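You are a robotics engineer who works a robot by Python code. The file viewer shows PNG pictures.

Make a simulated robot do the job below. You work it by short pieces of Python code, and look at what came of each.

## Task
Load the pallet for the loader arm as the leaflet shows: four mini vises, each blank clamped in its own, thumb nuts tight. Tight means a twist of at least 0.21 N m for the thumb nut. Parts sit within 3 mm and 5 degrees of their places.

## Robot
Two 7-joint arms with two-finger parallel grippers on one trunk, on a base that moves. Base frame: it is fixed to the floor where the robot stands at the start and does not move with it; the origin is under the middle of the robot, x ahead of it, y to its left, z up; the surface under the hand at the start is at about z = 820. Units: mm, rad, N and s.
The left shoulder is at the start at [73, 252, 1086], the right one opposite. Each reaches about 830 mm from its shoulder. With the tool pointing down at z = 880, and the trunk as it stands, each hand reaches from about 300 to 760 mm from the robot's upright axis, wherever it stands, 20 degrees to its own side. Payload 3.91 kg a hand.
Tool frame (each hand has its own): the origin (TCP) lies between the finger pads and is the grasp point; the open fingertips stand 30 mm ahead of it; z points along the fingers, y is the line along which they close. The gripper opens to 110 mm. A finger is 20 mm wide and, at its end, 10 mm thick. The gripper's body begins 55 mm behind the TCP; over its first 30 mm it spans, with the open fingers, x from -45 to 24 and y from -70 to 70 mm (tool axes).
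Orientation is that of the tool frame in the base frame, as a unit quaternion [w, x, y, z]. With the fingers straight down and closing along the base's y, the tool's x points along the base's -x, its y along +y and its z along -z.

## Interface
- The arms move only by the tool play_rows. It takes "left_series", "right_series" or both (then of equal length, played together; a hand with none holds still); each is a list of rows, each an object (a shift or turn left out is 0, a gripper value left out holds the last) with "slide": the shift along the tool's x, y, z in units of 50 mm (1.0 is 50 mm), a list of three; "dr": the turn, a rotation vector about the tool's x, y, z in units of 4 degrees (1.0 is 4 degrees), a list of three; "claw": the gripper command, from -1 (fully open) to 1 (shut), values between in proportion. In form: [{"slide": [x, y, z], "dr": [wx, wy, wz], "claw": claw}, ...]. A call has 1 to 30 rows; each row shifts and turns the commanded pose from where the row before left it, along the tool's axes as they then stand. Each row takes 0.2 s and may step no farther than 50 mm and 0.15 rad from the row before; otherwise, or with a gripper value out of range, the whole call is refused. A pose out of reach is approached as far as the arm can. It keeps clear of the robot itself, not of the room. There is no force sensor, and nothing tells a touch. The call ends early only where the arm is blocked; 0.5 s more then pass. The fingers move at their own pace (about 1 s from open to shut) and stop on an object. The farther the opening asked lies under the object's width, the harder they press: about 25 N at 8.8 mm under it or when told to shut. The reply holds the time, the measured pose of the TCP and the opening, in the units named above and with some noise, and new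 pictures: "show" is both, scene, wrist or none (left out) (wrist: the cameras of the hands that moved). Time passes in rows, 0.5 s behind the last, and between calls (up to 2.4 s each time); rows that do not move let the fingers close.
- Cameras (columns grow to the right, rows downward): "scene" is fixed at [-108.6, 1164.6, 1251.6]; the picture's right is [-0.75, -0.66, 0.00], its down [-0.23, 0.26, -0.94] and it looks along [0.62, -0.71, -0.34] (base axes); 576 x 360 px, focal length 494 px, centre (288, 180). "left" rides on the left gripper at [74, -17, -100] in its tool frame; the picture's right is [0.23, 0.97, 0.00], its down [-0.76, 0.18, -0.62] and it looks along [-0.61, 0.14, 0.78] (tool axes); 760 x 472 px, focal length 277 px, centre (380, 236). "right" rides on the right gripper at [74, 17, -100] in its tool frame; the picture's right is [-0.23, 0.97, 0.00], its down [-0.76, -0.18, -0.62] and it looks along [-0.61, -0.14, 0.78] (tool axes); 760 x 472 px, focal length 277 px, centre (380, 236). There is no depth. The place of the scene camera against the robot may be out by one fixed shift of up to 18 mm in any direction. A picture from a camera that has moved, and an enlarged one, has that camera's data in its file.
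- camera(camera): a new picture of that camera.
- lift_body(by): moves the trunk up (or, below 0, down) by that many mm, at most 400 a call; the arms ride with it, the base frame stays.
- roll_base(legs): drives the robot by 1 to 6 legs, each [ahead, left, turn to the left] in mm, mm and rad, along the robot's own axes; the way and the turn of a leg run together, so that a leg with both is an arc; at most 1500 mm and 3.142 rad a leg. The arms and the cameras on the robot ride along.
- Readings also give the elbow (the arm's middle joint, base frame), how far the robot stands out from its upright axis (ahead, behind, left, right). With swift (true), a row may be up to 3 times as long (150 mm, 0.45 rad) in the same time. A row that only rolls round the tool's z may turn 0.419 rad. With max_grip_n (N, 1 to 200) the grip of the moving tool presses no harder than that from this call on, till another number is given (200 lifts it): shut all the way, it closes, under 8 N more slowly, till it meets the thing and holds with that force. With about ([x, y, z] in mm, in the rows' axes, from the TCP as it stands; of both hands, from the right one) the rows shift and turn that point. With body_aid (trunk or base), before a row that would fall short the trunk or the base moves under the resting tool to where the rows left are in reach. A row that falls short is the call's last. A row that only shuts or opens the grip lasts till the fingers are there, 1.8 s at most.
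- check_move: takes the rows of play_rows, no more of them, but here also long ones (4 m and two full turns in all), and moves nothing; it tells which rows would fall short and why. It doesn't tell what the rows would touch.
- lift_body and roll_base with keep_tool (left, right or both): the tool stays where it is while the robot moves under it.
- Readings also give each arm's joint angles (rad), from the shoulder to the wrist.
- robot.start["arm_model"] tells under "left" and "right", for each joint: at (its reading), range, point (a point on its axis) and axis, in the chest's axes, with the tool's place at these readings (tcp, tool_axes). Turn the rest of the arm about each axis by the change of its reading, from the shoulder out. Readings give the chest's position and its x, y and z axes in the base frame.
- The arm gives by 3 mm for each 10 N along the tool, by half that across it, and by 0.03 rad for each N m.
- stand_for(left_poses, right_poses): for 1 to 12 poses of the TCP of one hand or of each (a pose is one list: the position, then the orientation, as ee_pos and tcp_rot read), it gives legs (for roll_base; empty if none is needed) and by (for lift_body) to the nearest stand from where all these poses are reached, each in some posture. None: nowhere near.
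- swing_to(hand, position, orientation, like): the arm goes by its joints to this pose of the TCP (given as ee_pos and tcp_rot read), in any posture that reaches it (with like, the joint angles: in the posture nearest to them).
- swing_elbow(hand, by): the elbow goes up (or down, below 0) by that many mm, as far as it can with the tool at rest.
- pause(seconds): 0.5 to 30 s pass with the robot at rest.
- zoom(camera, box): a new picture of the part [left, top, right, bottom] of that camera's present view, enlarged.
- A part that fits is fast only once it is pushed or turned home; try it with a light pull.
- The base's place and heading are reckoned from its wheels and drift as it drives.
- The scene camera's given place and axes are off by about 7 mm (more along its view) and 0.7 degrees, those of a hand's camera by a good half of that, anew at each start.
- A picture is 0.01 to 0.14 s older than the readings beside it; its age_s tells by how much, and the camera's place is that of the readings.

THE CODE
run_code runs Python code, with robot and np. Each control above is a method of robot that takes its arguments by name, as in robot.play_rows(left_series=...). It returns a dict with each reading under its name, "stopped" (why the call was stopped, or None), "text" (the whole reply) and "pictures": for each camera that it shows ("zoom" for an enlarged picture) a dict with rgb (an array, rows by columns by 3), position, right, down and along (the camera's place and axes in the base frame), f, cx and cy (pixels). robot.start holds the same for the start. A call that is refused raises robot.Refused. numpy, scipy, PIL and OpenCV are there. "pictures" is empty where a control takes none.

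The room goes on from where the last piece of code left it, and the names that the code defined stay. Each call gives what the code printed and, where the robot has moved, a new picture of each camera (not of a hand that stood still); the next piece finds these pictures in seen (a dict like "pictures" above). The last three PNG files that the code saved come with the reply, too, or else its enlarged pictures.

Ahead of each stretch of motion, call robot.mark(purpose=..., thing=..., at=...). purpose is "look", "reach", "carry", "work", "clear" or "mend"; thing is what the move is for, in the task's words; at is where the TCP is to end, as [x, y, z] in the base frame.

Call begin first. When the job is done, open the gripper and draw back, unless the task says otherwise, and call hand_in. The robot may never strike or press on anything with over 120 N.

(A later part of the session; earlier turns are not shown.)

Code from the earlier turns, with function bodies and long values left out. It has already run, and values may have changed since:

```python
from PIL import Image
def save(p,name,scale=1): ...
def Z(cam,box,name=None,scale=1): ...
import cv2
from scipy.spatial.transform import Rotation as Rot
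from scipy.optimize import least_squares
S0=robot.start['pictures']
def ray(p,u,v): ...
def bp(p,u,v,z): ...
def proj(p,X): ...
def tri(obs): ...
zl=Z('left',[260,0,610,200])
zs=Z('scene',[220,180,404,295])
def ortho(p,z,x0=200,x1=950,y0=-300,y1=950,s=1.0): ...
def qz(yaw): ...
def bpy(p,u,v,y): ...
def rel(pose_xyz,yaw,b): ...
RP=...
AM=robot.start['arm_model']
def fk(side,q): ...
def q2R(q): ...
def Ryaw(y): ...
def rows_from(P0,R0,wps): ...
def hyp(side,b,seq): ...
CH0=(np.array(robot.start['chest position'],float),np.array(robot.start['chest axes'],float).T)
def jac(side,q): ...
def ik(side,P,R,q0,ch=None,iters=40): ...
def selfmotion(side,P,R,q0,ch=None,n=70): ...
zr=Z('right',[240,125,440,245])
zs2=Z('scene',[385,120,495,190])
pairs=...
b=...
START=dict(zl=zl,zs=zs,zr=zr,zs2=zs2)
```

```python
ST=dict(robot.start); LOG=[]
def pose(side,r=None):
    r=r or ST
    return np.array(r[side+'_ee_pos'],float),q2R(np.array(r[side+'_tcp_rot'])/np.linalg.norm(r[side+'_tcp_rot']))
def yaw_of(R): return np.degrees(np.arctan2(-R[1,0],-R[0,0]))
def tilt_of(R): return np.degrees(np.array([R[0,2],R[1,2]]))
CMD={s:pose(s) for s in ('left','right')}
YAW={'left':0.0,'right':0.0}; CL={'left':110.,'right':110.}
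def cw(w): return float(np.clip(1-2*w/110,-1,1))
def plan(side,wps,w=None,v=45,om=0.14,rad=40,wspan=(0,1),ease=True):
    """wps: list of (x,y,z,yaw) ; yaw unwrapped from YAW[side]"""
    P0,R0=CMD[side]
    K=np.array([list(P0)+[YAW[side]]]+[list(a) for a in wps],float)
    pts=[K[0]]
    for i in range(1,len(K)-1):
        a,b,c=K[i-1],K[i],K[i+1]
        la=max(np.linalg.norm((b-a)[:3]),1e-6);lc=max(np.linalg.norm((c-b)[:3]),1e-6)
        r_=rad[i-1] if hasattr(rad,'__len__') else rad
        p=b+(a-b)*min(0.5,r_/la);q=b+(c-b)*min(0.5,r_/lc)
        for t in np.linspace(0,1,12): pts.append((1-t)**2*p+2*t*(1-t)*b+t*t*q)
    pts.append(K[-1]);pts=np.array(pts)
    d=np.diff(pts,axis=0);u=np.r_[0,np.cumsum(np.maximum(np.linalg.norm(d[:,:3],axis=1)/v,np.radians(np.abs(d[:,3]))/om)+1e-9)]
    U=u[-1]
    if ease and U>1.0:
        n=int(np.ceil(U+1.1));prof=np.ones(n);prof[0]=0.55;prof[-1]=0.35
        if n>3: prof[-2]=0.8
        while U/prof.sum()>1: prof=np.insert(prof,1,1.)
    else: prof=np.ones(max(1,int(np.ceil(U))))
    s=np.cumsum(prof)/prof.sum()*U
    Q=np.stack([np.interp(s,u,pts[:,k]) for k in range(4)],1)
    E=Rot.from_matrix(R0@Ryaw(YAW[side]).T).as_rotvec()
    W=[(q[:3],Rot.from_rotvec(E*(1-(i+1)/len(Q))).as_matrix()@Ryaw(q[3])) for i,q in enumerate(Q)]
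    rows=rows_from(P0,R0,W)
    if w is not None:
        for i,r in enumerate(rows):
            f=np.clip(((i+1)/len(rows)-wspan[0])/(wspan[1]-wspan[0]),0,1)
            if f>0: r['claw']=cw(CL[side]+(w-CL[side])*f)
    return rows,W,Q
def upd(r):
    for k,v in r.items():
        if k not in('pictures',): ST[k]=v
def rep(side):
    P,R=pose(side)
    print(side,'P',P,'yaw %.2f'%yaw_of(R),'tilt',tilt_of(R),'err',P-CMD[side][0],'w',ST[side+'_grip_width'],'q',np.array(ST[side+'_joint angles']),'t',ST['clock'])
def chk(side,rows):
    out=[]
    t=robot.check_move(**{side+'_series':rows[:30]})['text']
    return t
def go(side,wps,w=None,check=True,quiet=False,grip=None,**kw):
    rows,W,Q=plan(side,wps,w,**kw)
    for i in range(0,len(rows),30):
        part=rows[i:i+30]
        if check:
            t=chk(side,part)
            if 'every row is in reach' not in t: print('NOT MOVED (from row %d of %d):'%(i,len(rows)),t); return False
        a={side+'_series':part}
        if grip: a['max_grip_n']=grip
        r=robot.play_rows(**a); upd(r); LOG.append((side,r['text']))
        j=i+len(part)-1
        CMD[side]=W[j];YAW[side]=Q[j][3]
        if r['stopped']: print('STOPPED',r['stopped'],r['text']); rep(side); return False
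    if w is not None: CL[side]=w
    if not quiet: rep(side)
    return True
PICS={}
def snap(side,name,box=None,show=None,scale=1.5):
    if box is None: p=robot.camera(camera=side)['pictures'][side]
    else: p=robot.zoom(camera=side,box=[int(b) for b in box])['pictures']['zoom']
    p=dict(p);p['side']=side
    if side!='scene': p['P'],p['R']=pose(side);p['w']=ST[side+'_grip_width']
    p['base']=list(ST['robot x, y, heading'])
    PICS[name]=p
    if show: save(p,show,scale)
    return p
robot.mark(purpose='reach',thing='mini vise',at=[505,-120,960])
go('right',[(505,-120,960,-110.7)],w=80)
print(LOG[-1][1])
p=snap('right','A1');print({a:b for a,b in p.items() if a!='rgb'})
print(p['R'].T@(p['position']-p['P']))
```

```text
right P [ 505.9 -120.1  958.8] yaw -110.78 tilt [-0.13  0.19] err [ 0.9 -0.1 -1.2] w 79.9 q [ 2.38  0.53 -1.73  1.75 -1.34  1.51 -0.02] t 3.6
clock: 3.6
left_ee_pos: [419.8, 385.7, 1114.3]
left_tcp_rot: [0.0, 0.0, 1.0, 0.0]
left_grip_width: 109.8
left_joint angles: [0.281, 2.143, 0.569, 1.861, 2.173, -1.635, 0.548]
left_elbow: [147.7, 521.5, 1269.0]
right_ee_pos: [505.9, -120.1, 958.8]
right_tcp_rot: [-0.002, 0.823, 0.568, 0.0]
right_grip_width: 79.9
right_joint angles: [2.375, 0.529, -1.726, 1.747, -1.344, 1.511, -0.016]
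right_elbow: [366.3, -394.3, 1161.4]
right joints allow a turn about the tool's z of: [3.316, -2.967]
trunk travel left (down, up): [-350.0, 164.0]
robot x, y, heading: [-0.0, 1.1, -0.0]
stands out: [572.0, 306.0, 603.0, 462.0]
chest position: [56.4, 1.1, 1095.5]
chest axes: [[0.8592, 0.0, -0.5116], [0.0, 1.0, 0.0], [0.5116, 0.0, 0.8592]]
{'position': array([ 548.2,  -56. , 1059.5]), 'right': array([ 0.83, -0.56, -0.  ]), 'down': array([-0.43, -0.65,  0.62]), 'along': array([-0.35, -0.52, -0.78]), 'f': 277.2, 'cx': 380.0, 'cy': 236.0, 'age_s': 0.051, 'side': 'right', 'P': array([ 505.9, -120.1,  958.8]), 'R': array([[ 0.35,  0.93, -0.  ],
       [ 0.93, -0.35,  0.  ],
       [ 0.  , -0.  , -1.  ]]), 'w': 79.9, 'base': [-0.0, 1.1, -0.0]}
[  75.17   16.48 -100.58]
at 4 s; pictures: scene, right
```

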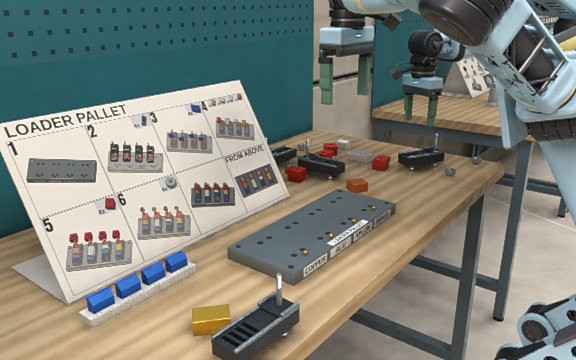

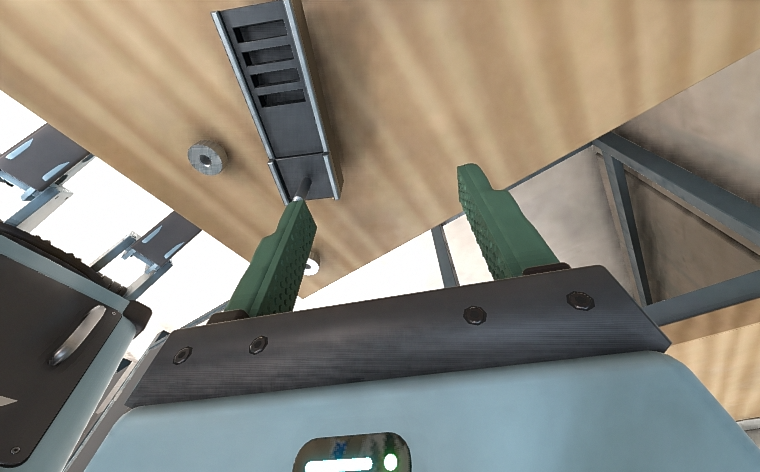

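```python
np.set_printoptions(precision=4,suppress=True,linewidth=170)
pl=snap('left','L0b');print(pl['position'],pl['right'],pl['along'], pl['R'].T@(pl['position']-pl['P']))
p=PICS['A1'];print(p['position'],seen['right']['position'])
def mount(p): return p['R'].T@(p['position']-p['P']), p['R'].T@np.array([p['right'],p['down'],p['along']]).T
print(mount(p)[1])
q=dict(S0['right']);q['P'],q['R']=pose('right',robot.start);print(mount(q))
print(proj(p,[[505,-120,855],[505,-120,930],[505,-120,959]]))
snap('right','A1a',[150,0,400,110],'z1.png')
snap('right','A1b',[170,100,400,290],'z2.png')
snap('scene','A1s',[380,80,500,190],'z3.png',2)
np.set_printoptions(precision=2,suppress=True,linewidth=170)
```

```text
[ 346.2  366.5 1214.9] [-0.2274  0.9738 -0.0004] [ 0.6072  0.1415 -0.7819] [  73.6  -19.2 -100.6]
[ 548.2  -56.  1059.5] [ 548.2  -55.9 1059.5]
[[-0.2256 -0.7613 -0.6077]
 [ 0.9742 -0.1761 -0.141 ]
 [ 0.0004 -0.624   0.7815]]
(array([ 72.6015,  17.7   , -99.3454]), array([[-0.2269, -0.7617, -0.6068],
       [ 0.9739, -0.1768, -0.1424],
       [ 0.0013, -0.6233,  0.782 ]]))
[[380.7512 146.8066]
 [380.4757 198.4392]
 [380.3008 231.224 ]]
at 4 s; pictures: z1.png, z2.png, z3.png
```

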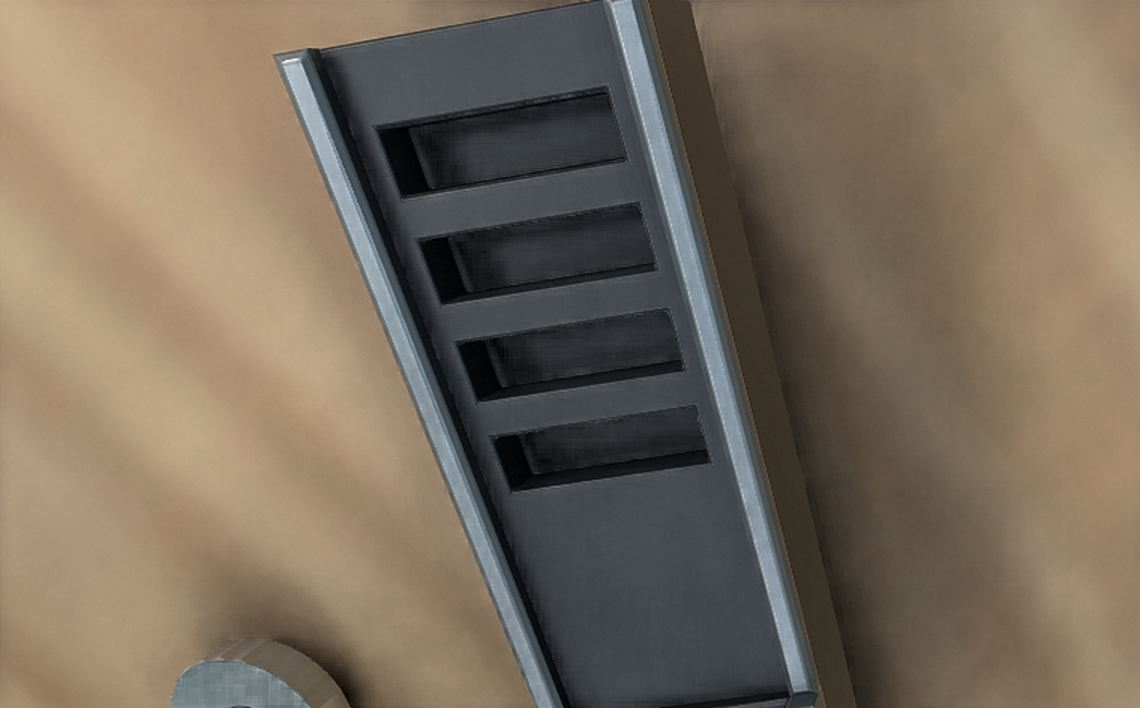

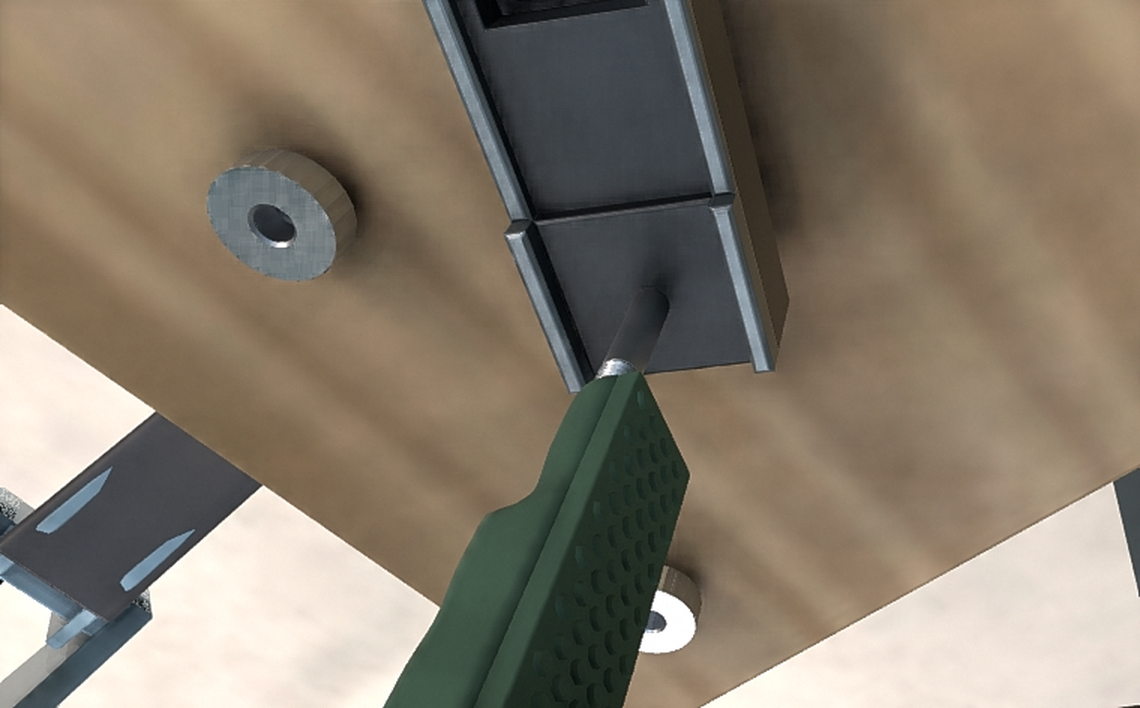

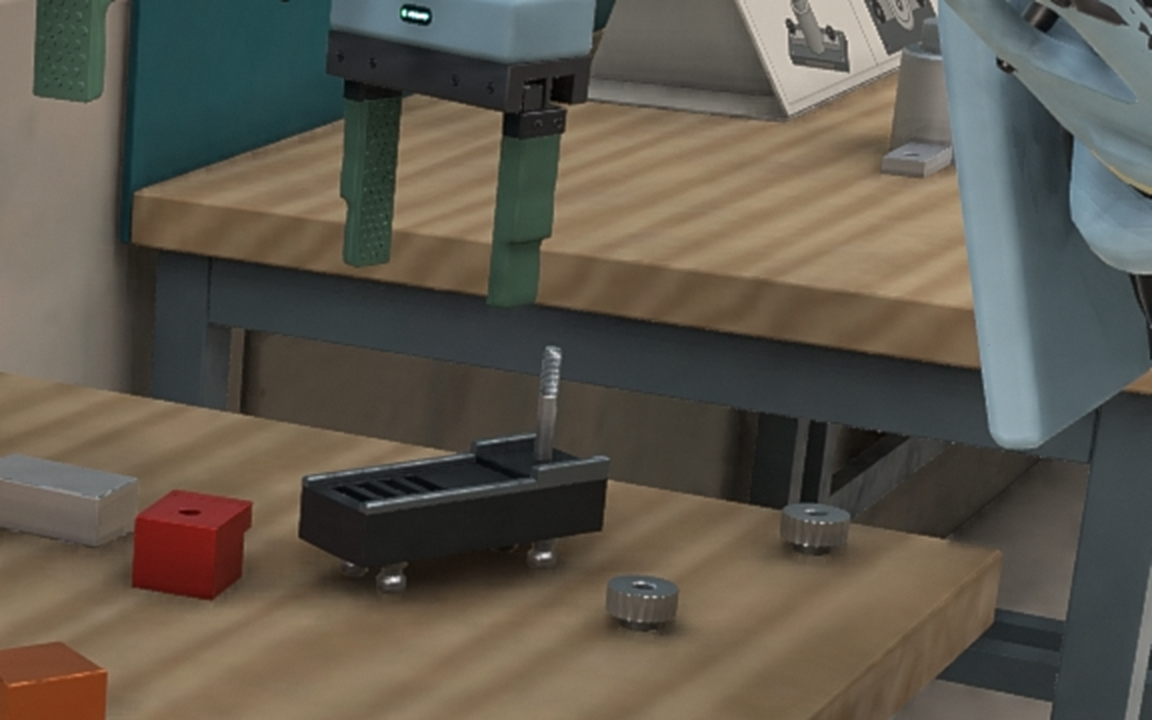

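```python
p=PICS['A1']
print('nut2',bp(p,208,157,836),bp(S0['right'],319,49,836),tri([(p,208,157),(S0['right'],319,49)]))
print('nut1',bp(p,310,265,836),bp(S0['right'],208,65,836),tri([(p,310,265),(S0['right'],208,65)]))
print('corner',bp(p,303,299,820),bp(S0['right'],146,14,820),tri([(p,303,299),(S0['right'],146,14)]))
a=PICS['A1a'];b=PICS['A1b']
print('studbase',tri([(b,652/1.5,298/1.5),(zr,176/1.5,216/1.5)]))
print('slotend near',tri([(a,275/1.5,55/1.5),(zr,613/1.5,186/1.5)]))
print('studend near',tri([(b,570/1.5,390/1.5),(zr,95/1.5,129/1.5)]))
print({k:v for k,v in a.items() if k!='rgb'})
```

```text
nut2 [375.16 -52.42 836.  ] [373.97 -51.68 836.  ] (array([373.98, -52.2 , 834.37]), [np.float64(0.201856597340766), np.float64(0.20185659734081118)])
nut1 [ 359.61 -194.31  836.  ] [ 358.17 -192.82  836.  ] (array([ 358.22, -194.68,  834.07]), [np.float64(0.7037587157956485), np.float64(0.7037587157956503)])
corner [ 294.2  -246.59  820.  ] [ 295.68 -241.75  820.  ] (array([ 295.93, -243.45,  820.89]), [np.float64(1.9303579817478969), np.float64(1.930357981747766)])
studbase (array([ 466.22, -111.4 ,  920.95]), [np.float64(19.37413772839396), np.float64(19.374137728393908)])
slotend near (array([485.97, -28.98, 919.88]), [np.float64(13.254314259405948), np.float64(13.254314259406009)])
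studend near (array([ 444.35, -116.54,  922.86]), [np.float64(20.14129556496385), np.float64(20.141295564963777)])
{'position': array([ 548.2,  -55.9, 1059.5]), 'right': array([ 0.83, -0.56, -0.  ]), 'down': array([-0.43, -0.65,  0.62]), 'along': array([-0.35, -0.52, -0.78]), 'f': 842.6, 'cx': 699.2, 'cy': 717.4, 'age_s': 0.021, 'side': 'right', 'P': array([ 505.9, -120.1,  958.8]), 'R': array([[ 0.35,  0.93, -0.  ],
       [ 0.93, -0.35,  0.  ],
       [ 0.  , -0.  , -1.  ]]), 'w': 79.9, 'base': [-0.0, 1.1, -0.0]}
at 4 s; pictures: none, as the robot has not moved
```

```python
print('now studbase',bp(b,652/1.5,298/1.5,859),'before',bp(zr,176/1.5,216/1.5,859))
print('now slot end',bp(a,275/1.5,55/1.5,858),bp(a,640/1.5,-3/1.5,858),'before',bp(zr,613/1.5,186/1.5,858),bp(zr,601/1.5,349/1.5,858))
z_now=Z('scene',[385,120,495,190])
Image.fromarray(np.vstack([zs2['rgb'],z_now['rgb']]).astype(np.uint8)).resize((1152,1440)).save('z1.png')
s_now=robot.camera(camera='scene')['pictures']['scene']
d=np.abs(s_now['rgb'].astype(int)-S0['scene']['rgb'].astype(int)).sum(2)
Image.fromarray(np.clip(d*2,0,255).astype(np.uint8)).resize((1152,720)).save('z2.png')
```

```text
now studbase [ 442.07 -108.41  859.  ] before [ 484.08 -163.48  859.  ]
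now slot end [468.44  -0.77 858.  ] [510.14 -22.08 858.  ] before [502.01 -53.32 858.  ] [544.95 -70.07 858.  ]
at 4 s; pictures: z1.png, z2.png
```

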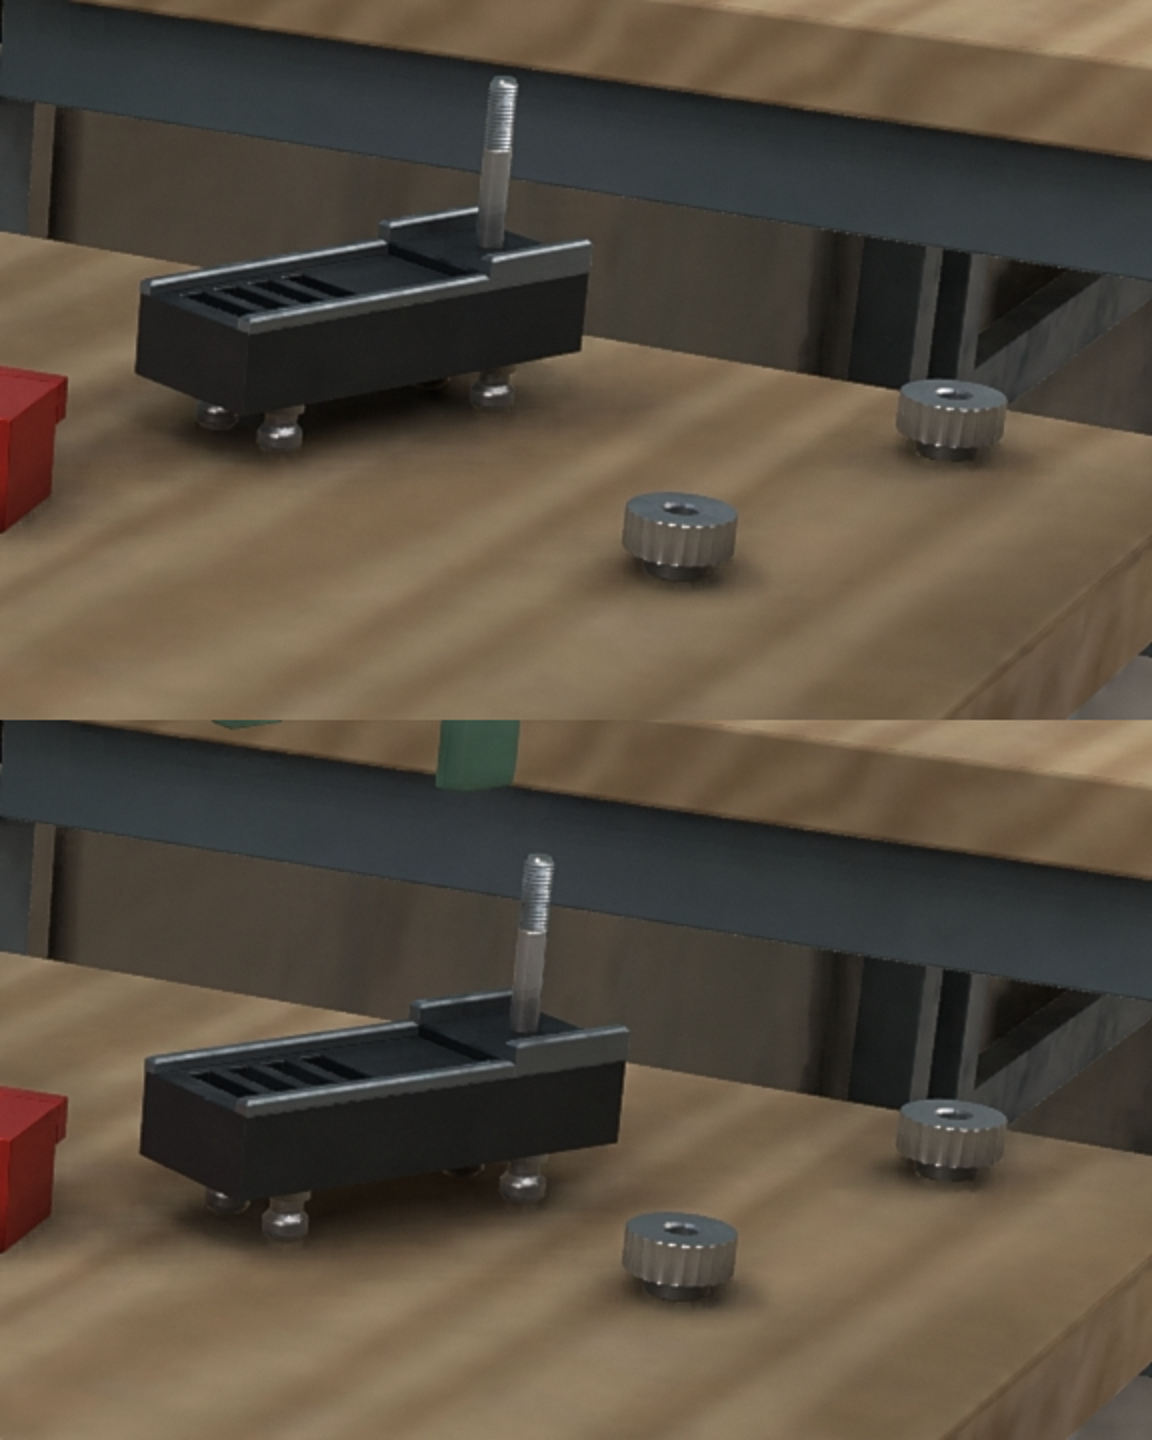

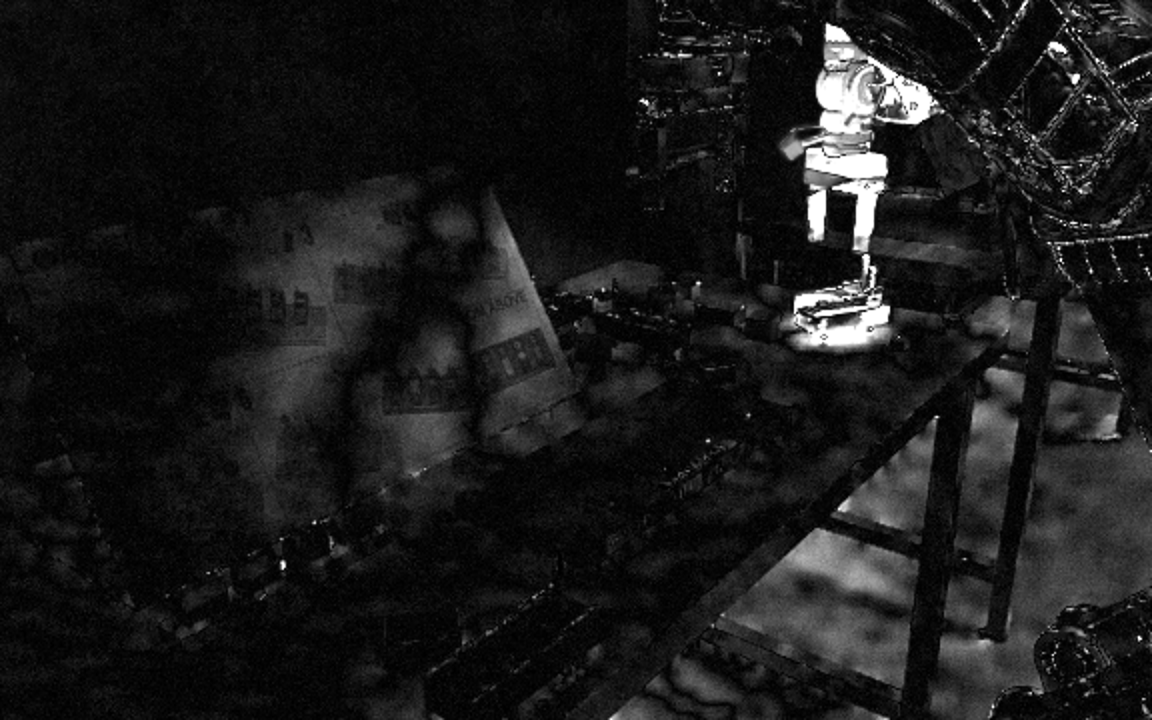

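```python
snap('right','F80a',[225,185,351,330],'z1.png')
snap('right','F80b',[430,150,580,290],'z2.png')
snap('scene','F80s',[400,75,460,135],'z3.png',2)
```

```text
at 4 s; pictures: z1.png, z2.png, z3.png
```

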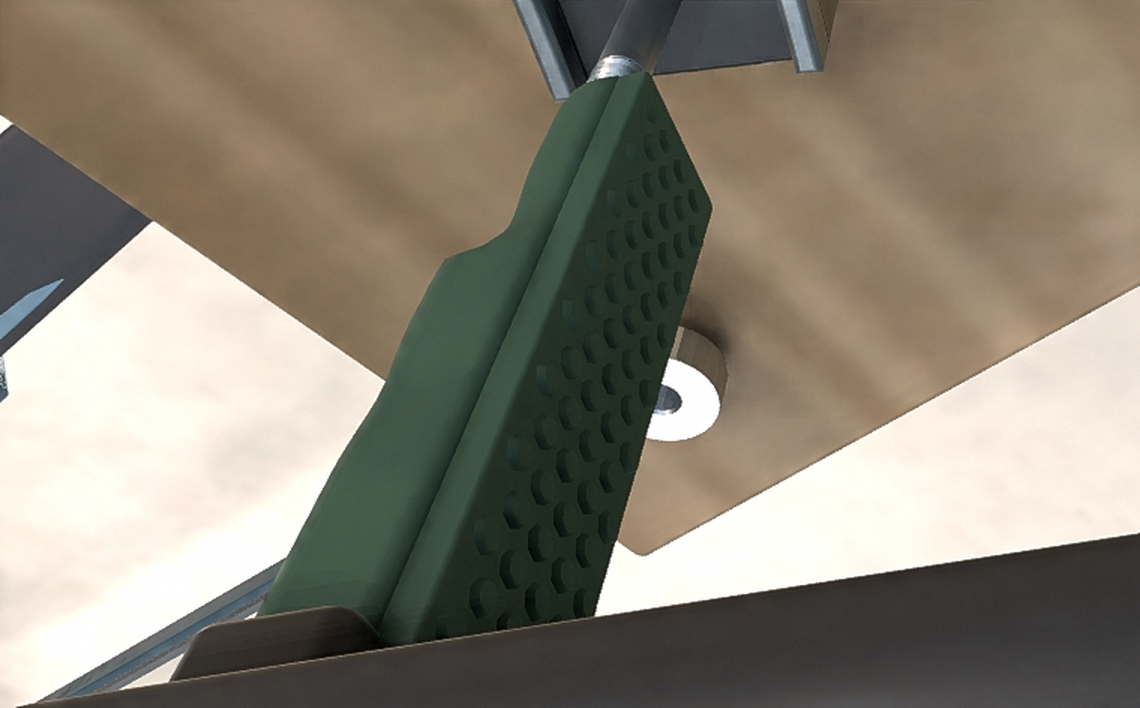

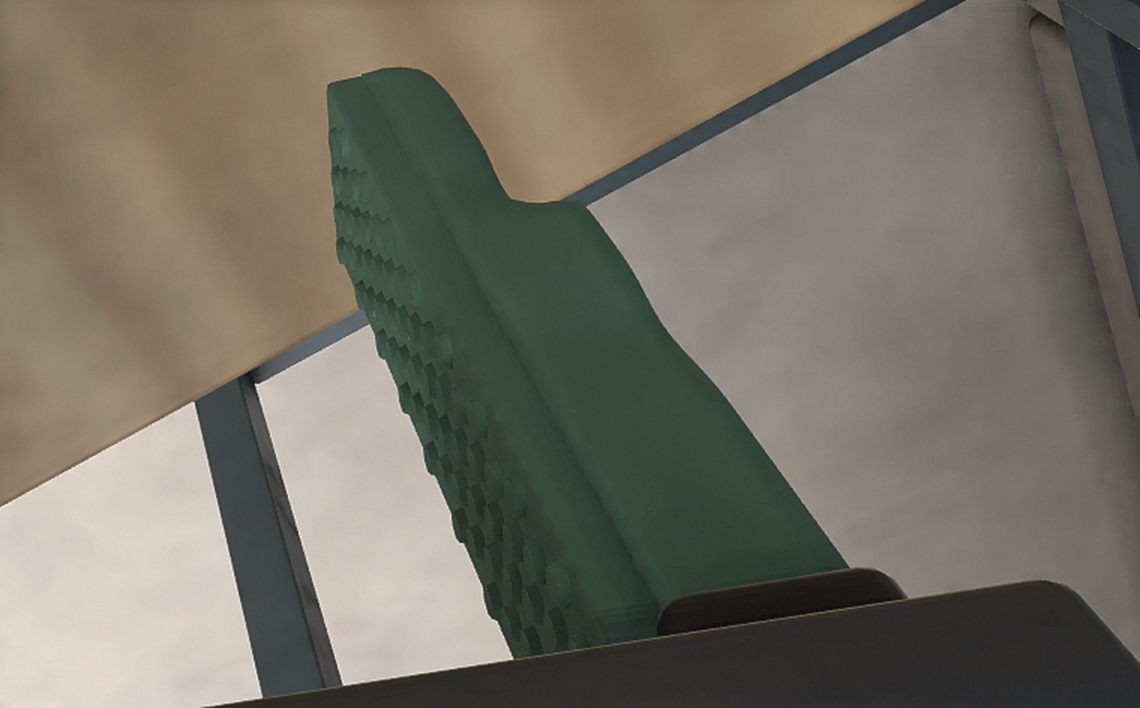

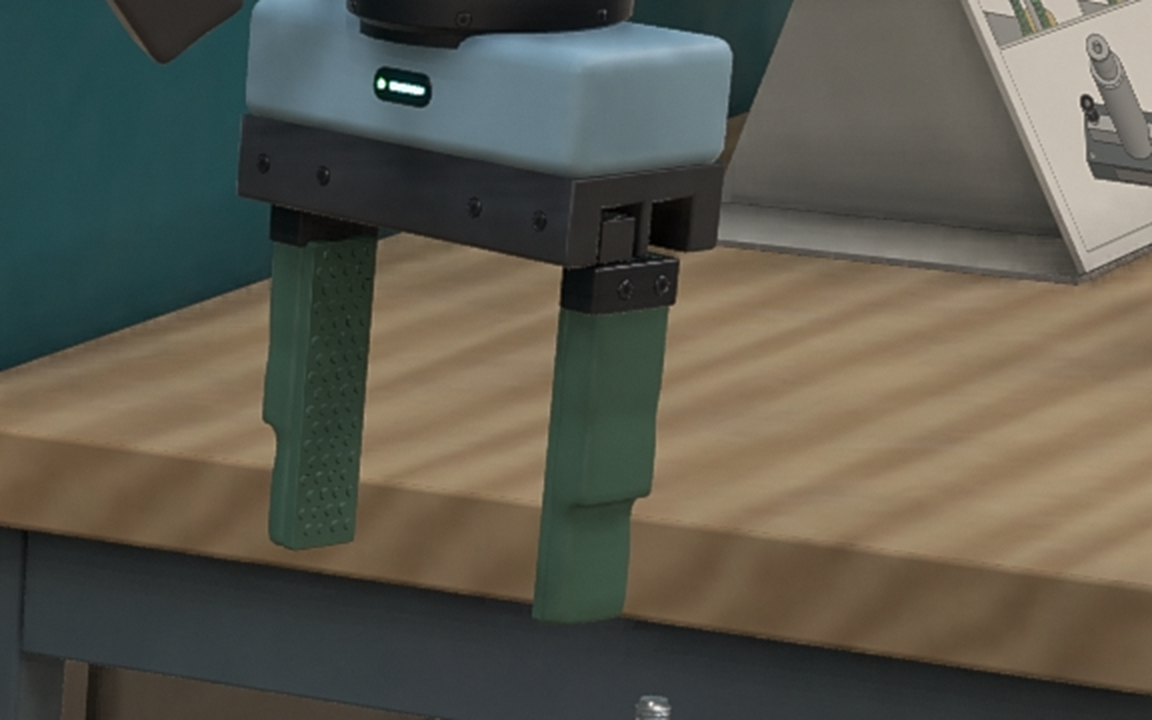

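```python
def nrm(p,u,v,s=1.5): return np.array([(u/s-p['cx'])/p['f'],(v/s-p['cy'])/p['f']])
t1=Z('right',[170,140,430,340]);t2=Z('right',[440,130,700,300])
FOBS={'right':[(nrm(t1,495,232),+1,-1,110),(nrm(t1,546,326),-1,-1,110),(nrm(t2,229,126),1,1,110),(nrm(t2,231,272),-1,1,110),
 (nrm(PICS['F80a'],650,73),1,-1,79.9),(nrm(PICS['F80a'],712,207),-1,-1,79.9),(nrm(PICS['F80b'],328,85),1,1,79.9)]}
def lookat(c):
    al=-np.array(c,float)/np.linalg.norm(c); ri=np.cross(al,[0,0,1.]);ri/=np.linalg.norm(ri)
    if ri[1]<0: ri=-ri
    return np.array([ri,np.cross(al,ri),al]).T
M0={'right':(np.array([74,17,-100.]),mount(PICS['A1'])[1]),'left':(np.array([74,-17,-100.]),mount(PICS['L0b'])[1])}
for s in M0: M0[s]=(M0[s][0],Rot.from_matrix(M0[s][1]).as_matrix())
print(M0['right'][1],lookat([74,17,-95]))
def pj(c,Rm,X):
    Y=(np.atleast_2d(X)-c)@Rm; return Y[:,:2]/Y[:,2:]
def fres(x,side,fix=False):
    c=M0[side][0]+x[:3];Rm=Rot.from_rotvec(x[3:6]*0.01).as_matrix()@M0[side][1]
    r=[(pj(c,Rm,[sx*x[6],sy*(w/2+x[7]),30])[0]-n)*277/0.3 for n,sx,sy,w in FOBS[side]]
    return np.r_[np.concatenate(r),x[:3]/4,x[3:6]/0.5,(x[6]-10)/1,(x[7]-0.8)/1]
s=least_squares(fres,np.r_[np.zeros(6),10,0.8],args=('right',));print(s.x,s.fun*0.3,np.sqrt(np.diag(np.linalg.inv(s.jac.T@s.jac))))
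```

```text
[[-0.23 -0.76 -0.61]
 [ 0.97 -0.18 -0.14]
 [ 0.   -0.62  0.78]] [[-0.22 -0.76 -0.61]
 [ 0.97 -0.17 -0.14]
 [ 0.   -0.62  0.78]]
[1.94 0.49 0.61 0.26 0.28 0.51 9.73 0.87] [-0.27 -0.44  0.21  0.33  0.3   0.39 -0.4  -0.77 -0.23 -0.3   0.29  0.35  0.11  0.42  0.15  0.04  0.05  0.16  0.17  0.31 -0.08  0.02] [0.82 0.71 1.03 0.37 0.47 0.23 0.1  0.37]
at 4 s; pictures: 173_zoom.png, 174_zoom.png
```

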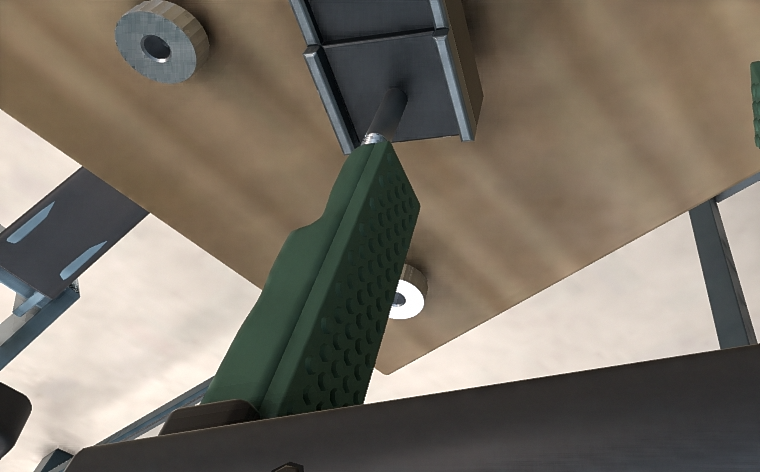

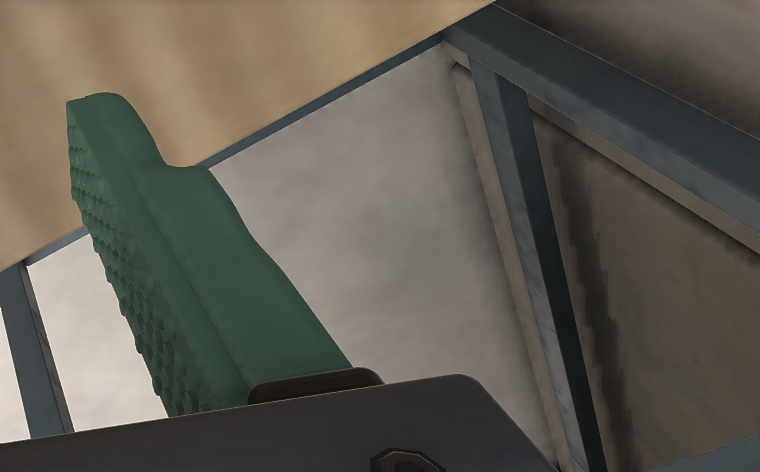

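```python
MT={'right':(M0['right'][0]+s.x[:3],Rot.from_rotvec(s.x[3:6]*0.01).as_matrix()@M0['right'][1]),'left':M0['left']}
snap('scene','sA',[390,130,454,178],'z1.png',2)
snap('scene','sD1',[205,300,301,360],'z2.png',2)
snap('scene','sC',[288,133,352,185],'z3.png',2)
print({k:v for k,v in PICS['sA'].items() if k!='rgb'})
```

```text
{'position': array([-108.6, 1164.6, 1251.6]), 'right': array([-0.75, -0.66,  0.  ]), 'down': array([-0.23,  0.26, -0.94]), 'along': array([ 0.62, -0.71, -0.34]), 'f': 3709.1, 'cx': -717.0, 'cy': 375.0, 'age_s': 0.026, 'side': 'scene', 'base': [-0.0, 1.1, -0.0]}
at 4 s; pictures: z1.png, z2.png, z3.png
```

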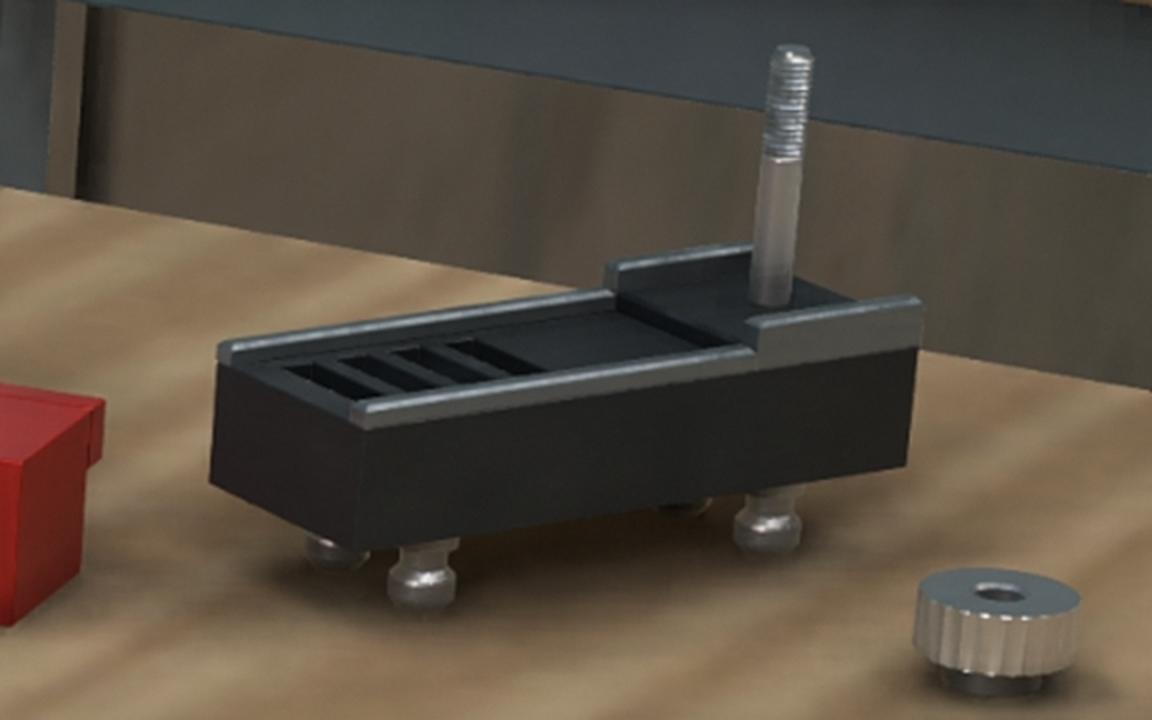

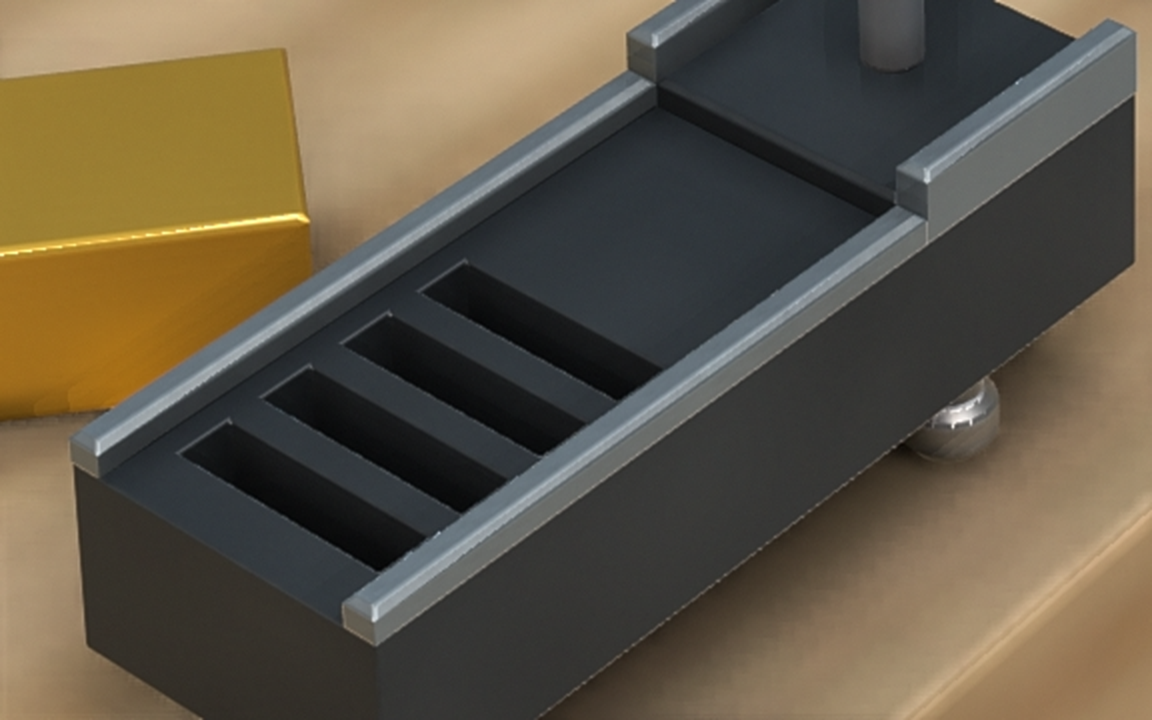

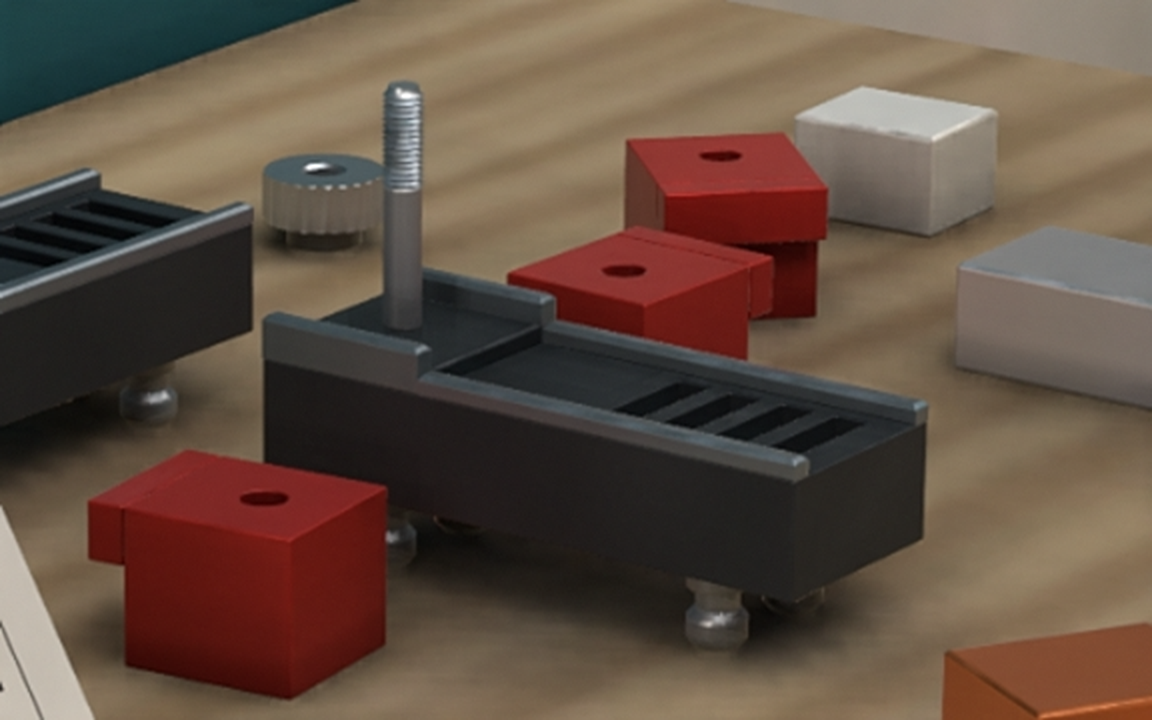

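```python
def campose(p,useP=False):
    """calibrated world pose of a picture's camera"""
    Rg=np.array([p['right'],p['down'],p['along']]).T; Rg=Rot.from_matrix(Rg).as_matrix()
    if p['side']=='scene': return np.array(p['position'])+SC[0], SC[1]@Rg
    s=p['side']; Rt=Rg@M0[s][1].T
    Pt=p['P'] if useP else np.array(p['position'])-Rt@M0[s][0]
    return Pt+Rt@MT[s][0], Rt@MT[s][1]
SC=[np.zeros(3),np.eye(3)]
def pjx(p,X,cp=None):
    c,R=cp or campose(p); Y=(np.atleast_2d(X)-c)@R
    return Y[:,:2]/Y[:,2:]*p['f']+[p['cx'],p['cy']]
def bpx(p,u,v,z,s=1,cp=None):
    c,R=cp or campose(p); d=R@[(u/s-p['cx'])/p['f'],(v/s-p['cy'])/p['f'],1]
    return c+d*(z-c[2])/d[2]
def T2(x,y,z,yaw):
    R=Rot.from_euler('z',yaw,degrees=True).as_matrix(); return lambda X: np.atleast_2d(X)@R.T+[x,y,z]
VN=['L','W','Hb','s0','sp','sw','sl','xs','zs','st','p1','p2','py','pz','xstep']
VG=dict(zip(VN,[126,46,22,-50,12,8,31,46,50,3,-45,35,13,-30,28]))
def slotc(g,i,fx,sy): return [g['s0']+g['sp']*i+fx*g['sw']/2,sy*g['sl']/2,0]
def vobs(g):
    L,W,H=g['L']/2,g['W']/2,g['Hb']
    o=[]
    A=[([-L,W,0],(217,362)),([-L,W,-H],(210,482)),([-L,-W,0],(364,430)),([L,-W,0],(919,347)),([L,-W,-H],(906,466)),([g['xs'],0,g['st']],(771,298)),([g['xs'],0,g['zs']],(793,49)),([g['p1'],-g['py'],g['pz']],(422,585)),([g['p2'],-g['py'],g['pz']],(767,530)),([g['p1'],g['py'],g['pz']],(337,548))]
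    for i,(a,b) in enumerate([((282,370),(313,365)),((336,361),(367,356)),((389,351),(419,346)),((441,343),(471,338))]): A+=[(slotc(g,i,-1,1),a),(slotc(g,i,1,1),b)]
    D=[([-L,W,0],(74,465)),([-L,W,-H],(87,645)),([-L,-W,0],(378,646)),([L,-W,0],(1136,93)),([L,-W,-H],(1135,263)),([g['xs'],0,g['st']],(893,57)),([g['p2'],-g['py'],g['pz']],(955,415)),([g['xstep'],-W,0],(927,241))]
    for i,(a,b) in enumerate([((177,456),(231,418)),((260,399),(312,364)),((340,344),(390,311)),((417,291),(466,259))]): D+=[(slotc(g,i,-1,1),a),(slotc(g,i,1,1),b)]
    C=[([L,W,0],(264,357)),([-L,W,0],(797,480)),([-L,W,-H],(795,599)),([-L,-W,0],(926,422)),([-L,-W,-H],(922,539)),([g['xs'],0,g['st']],(402,324)),([g['xs'],0,g['zs']],(402,86)),([g['p1'],g['py'],g['pz']],(717,627)),([g['p2'],g['py'],g['pz']],(385,540))]
    for i,(a,b) in enumerate([((868,423),(839,416)),((812,411),(785,405)),((760,399),(734,393)),((707,388),(680,382))]): C+=[(slotc(g,i,-1,-1),a),(slotc(g,i,1,-1),b)]
    H1=[]
    for i,c in enumerate([[(374,127),(608,87),(401,198),(626,161)],[(416,239),(640,202),(441,305),(657,270)],[(456,342),(669,308),(479,403),(684,371)],[(492,436),(696,405),(513,492),(710,463)]]):
        H1+=[(slotc(g,i,-1,-1),c[0]),(slotc(g,i,-1,1),c[1]),(slotc(g,i,1,-1),c[2]),(slotc(g,i,1,1),c[3])]
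    H2=[([g['xs'],0,g['st']],(653,300)),([L,W,-H],(789,299))]
    return [('sA',0,A,2),('sD1',1,D,2),('sC',2,C,2),('A1a',3,H1,1.5),('A1b',3,H2,1.5)]
def vres(x):
    g=dict(zip(VN,x[:len(VN)]));ps=x[len(VN):len(VN)+16].reshape(4,4);rs=x[-3:];r=[]
    for n,k,ob,sc in vobs(g):
        p=PICS[n];cp=campose(p)
        if p['side']=='scene': cp=(cp[0],Rot.from_rotvec(rs*0.01).as_matrix()@cp[1])
        r.append((pjx(p,T2(*ps[k])(np.array([a for a,b in ob])),cp)*sc-np.array([b for a,b in ob])).ravel()/1.5)
    return np.r_[np.concatenate(r),(ps[3,2]-(820-g['pz']+4.5))/0.5,rs/1.0]
x0=np.r_[[VG[k] for k in VN],[462,-68,854,-116, 290,800,854,-90, 620,150,854,0, 462,-68,854,-116],0,0,0]
s=least_squares(vres,x0,loss='soft_l1');VG=dict(zip(VN,s.x));print({k:round(float(v),2) for k,v in VG.items()});print(s.x[len(VN):-3].reshape(4,4),s.x[-3:],np.abs(s.fun).max(),s.fun.std())
print(np.sqrt(np.diag(np.linalg.inv(s.jac.T@s.jac)))[:len(VN)])
```

```text
{'L': 122.62, 'W': 44.55, 'Hb': 23.06, 's0': -49.46, 'sp': 11.94, 'sw': 7.45, 'sl': 30.43, 'xs': 44.56, 'zs': 52.68, 'st': 4.47, 'p1': -38.83, 'p2': 38.89, 'py': 12.93, 'pz': -35.59, 'xstep': 24.42}
[[ 473.51  -57.17  855.41 -115.43]
 [ 284.53  778.65  853.21  -88.54]
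 [ 646.7   170.13  853.32    2.78]
 [ 464.87  -64.62  860.09 -116.26]] [ 0.11 -0.57  0.  ] 3.131529607694271 1.0264800274362575
[0.55 0.33 0.2  0.22 0.05 0.09 0.15 0.28 0.38 0.42 0.31 0.37 0.31 0.29 0.44]
at 4 s; pictures: none, as the robot has not moved
```

```python
robot.mark(purpose='reach',thing='mini vise',at=[465,-64.6,873])
go('right',[(464.9,-64.6,958,-116.3),(464.9,-64.6,873,-116.3)],w=64,v=35,rad=20)
snap('right','A2',[200,0,560,224],'z1.png')
snap('right','A2b',[260,130,520,300],'z2.png')
snap('scene','A2s',[385,110,470,180],'z3.png',2)
```

```text
STOPPED stopped in row 6 (right hand): the arm was blocked; the commanded pose is now the measured one clock: 5.4
left_ee_pos: [419.9, 385.7, 1114.0]
left_tcp_rot: [0.0, 0.0, 1.0, 0.0]
left_grip_width: 109.8
left_joint angles: [0.279, 2.143, 0.569, 1.861, 2.173, -1.635, 0.548]
left_elbow: [147.7, 521.5, 1269.0]
right_ee_pos: [466.6, -63.5, 893.5]
right_tcp_rot: [0.0, 0.85, 0.527, -0.002]
right_grip_width: 64.1
right_joint angles: [2.279, 0.407, -1.778, 1.84, -1.45, 1.398, 0.295]
right_elbow: [385.6, -356.9, 1132.8]
right joints allow a turn about the tool's z of: [3.142, -3.316]
trunk travel left (down, up): [-350.0, 165.0]
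robot x, y, heading: [-0.0, 1.1, -0.0]
stands out: [538.0, 306.0, 603.0, 420.0]
chest position: [56.4, 1.1, 1095.6]
chest axes: [[0.8593, 0.0, -0.5115], [0.0, 1.0, 0.0], [0.5115, 0.0, 0.8593]]
stopped in row 6 (right hand): the arm was blocked; the commanded pose is now the measured one
right P [466.6 -63.5 893.5] yaw -116.40 tilt [-0.19 -0.12] err [ 1.7  1.1 20.5] w 64.1 q [ 2.28  0.41 -1.78  1.84 -1.45  1.4   0.29] t 5.4
at 5 s; pictures: scene, right, z1.png, z2.png, z3.png
```

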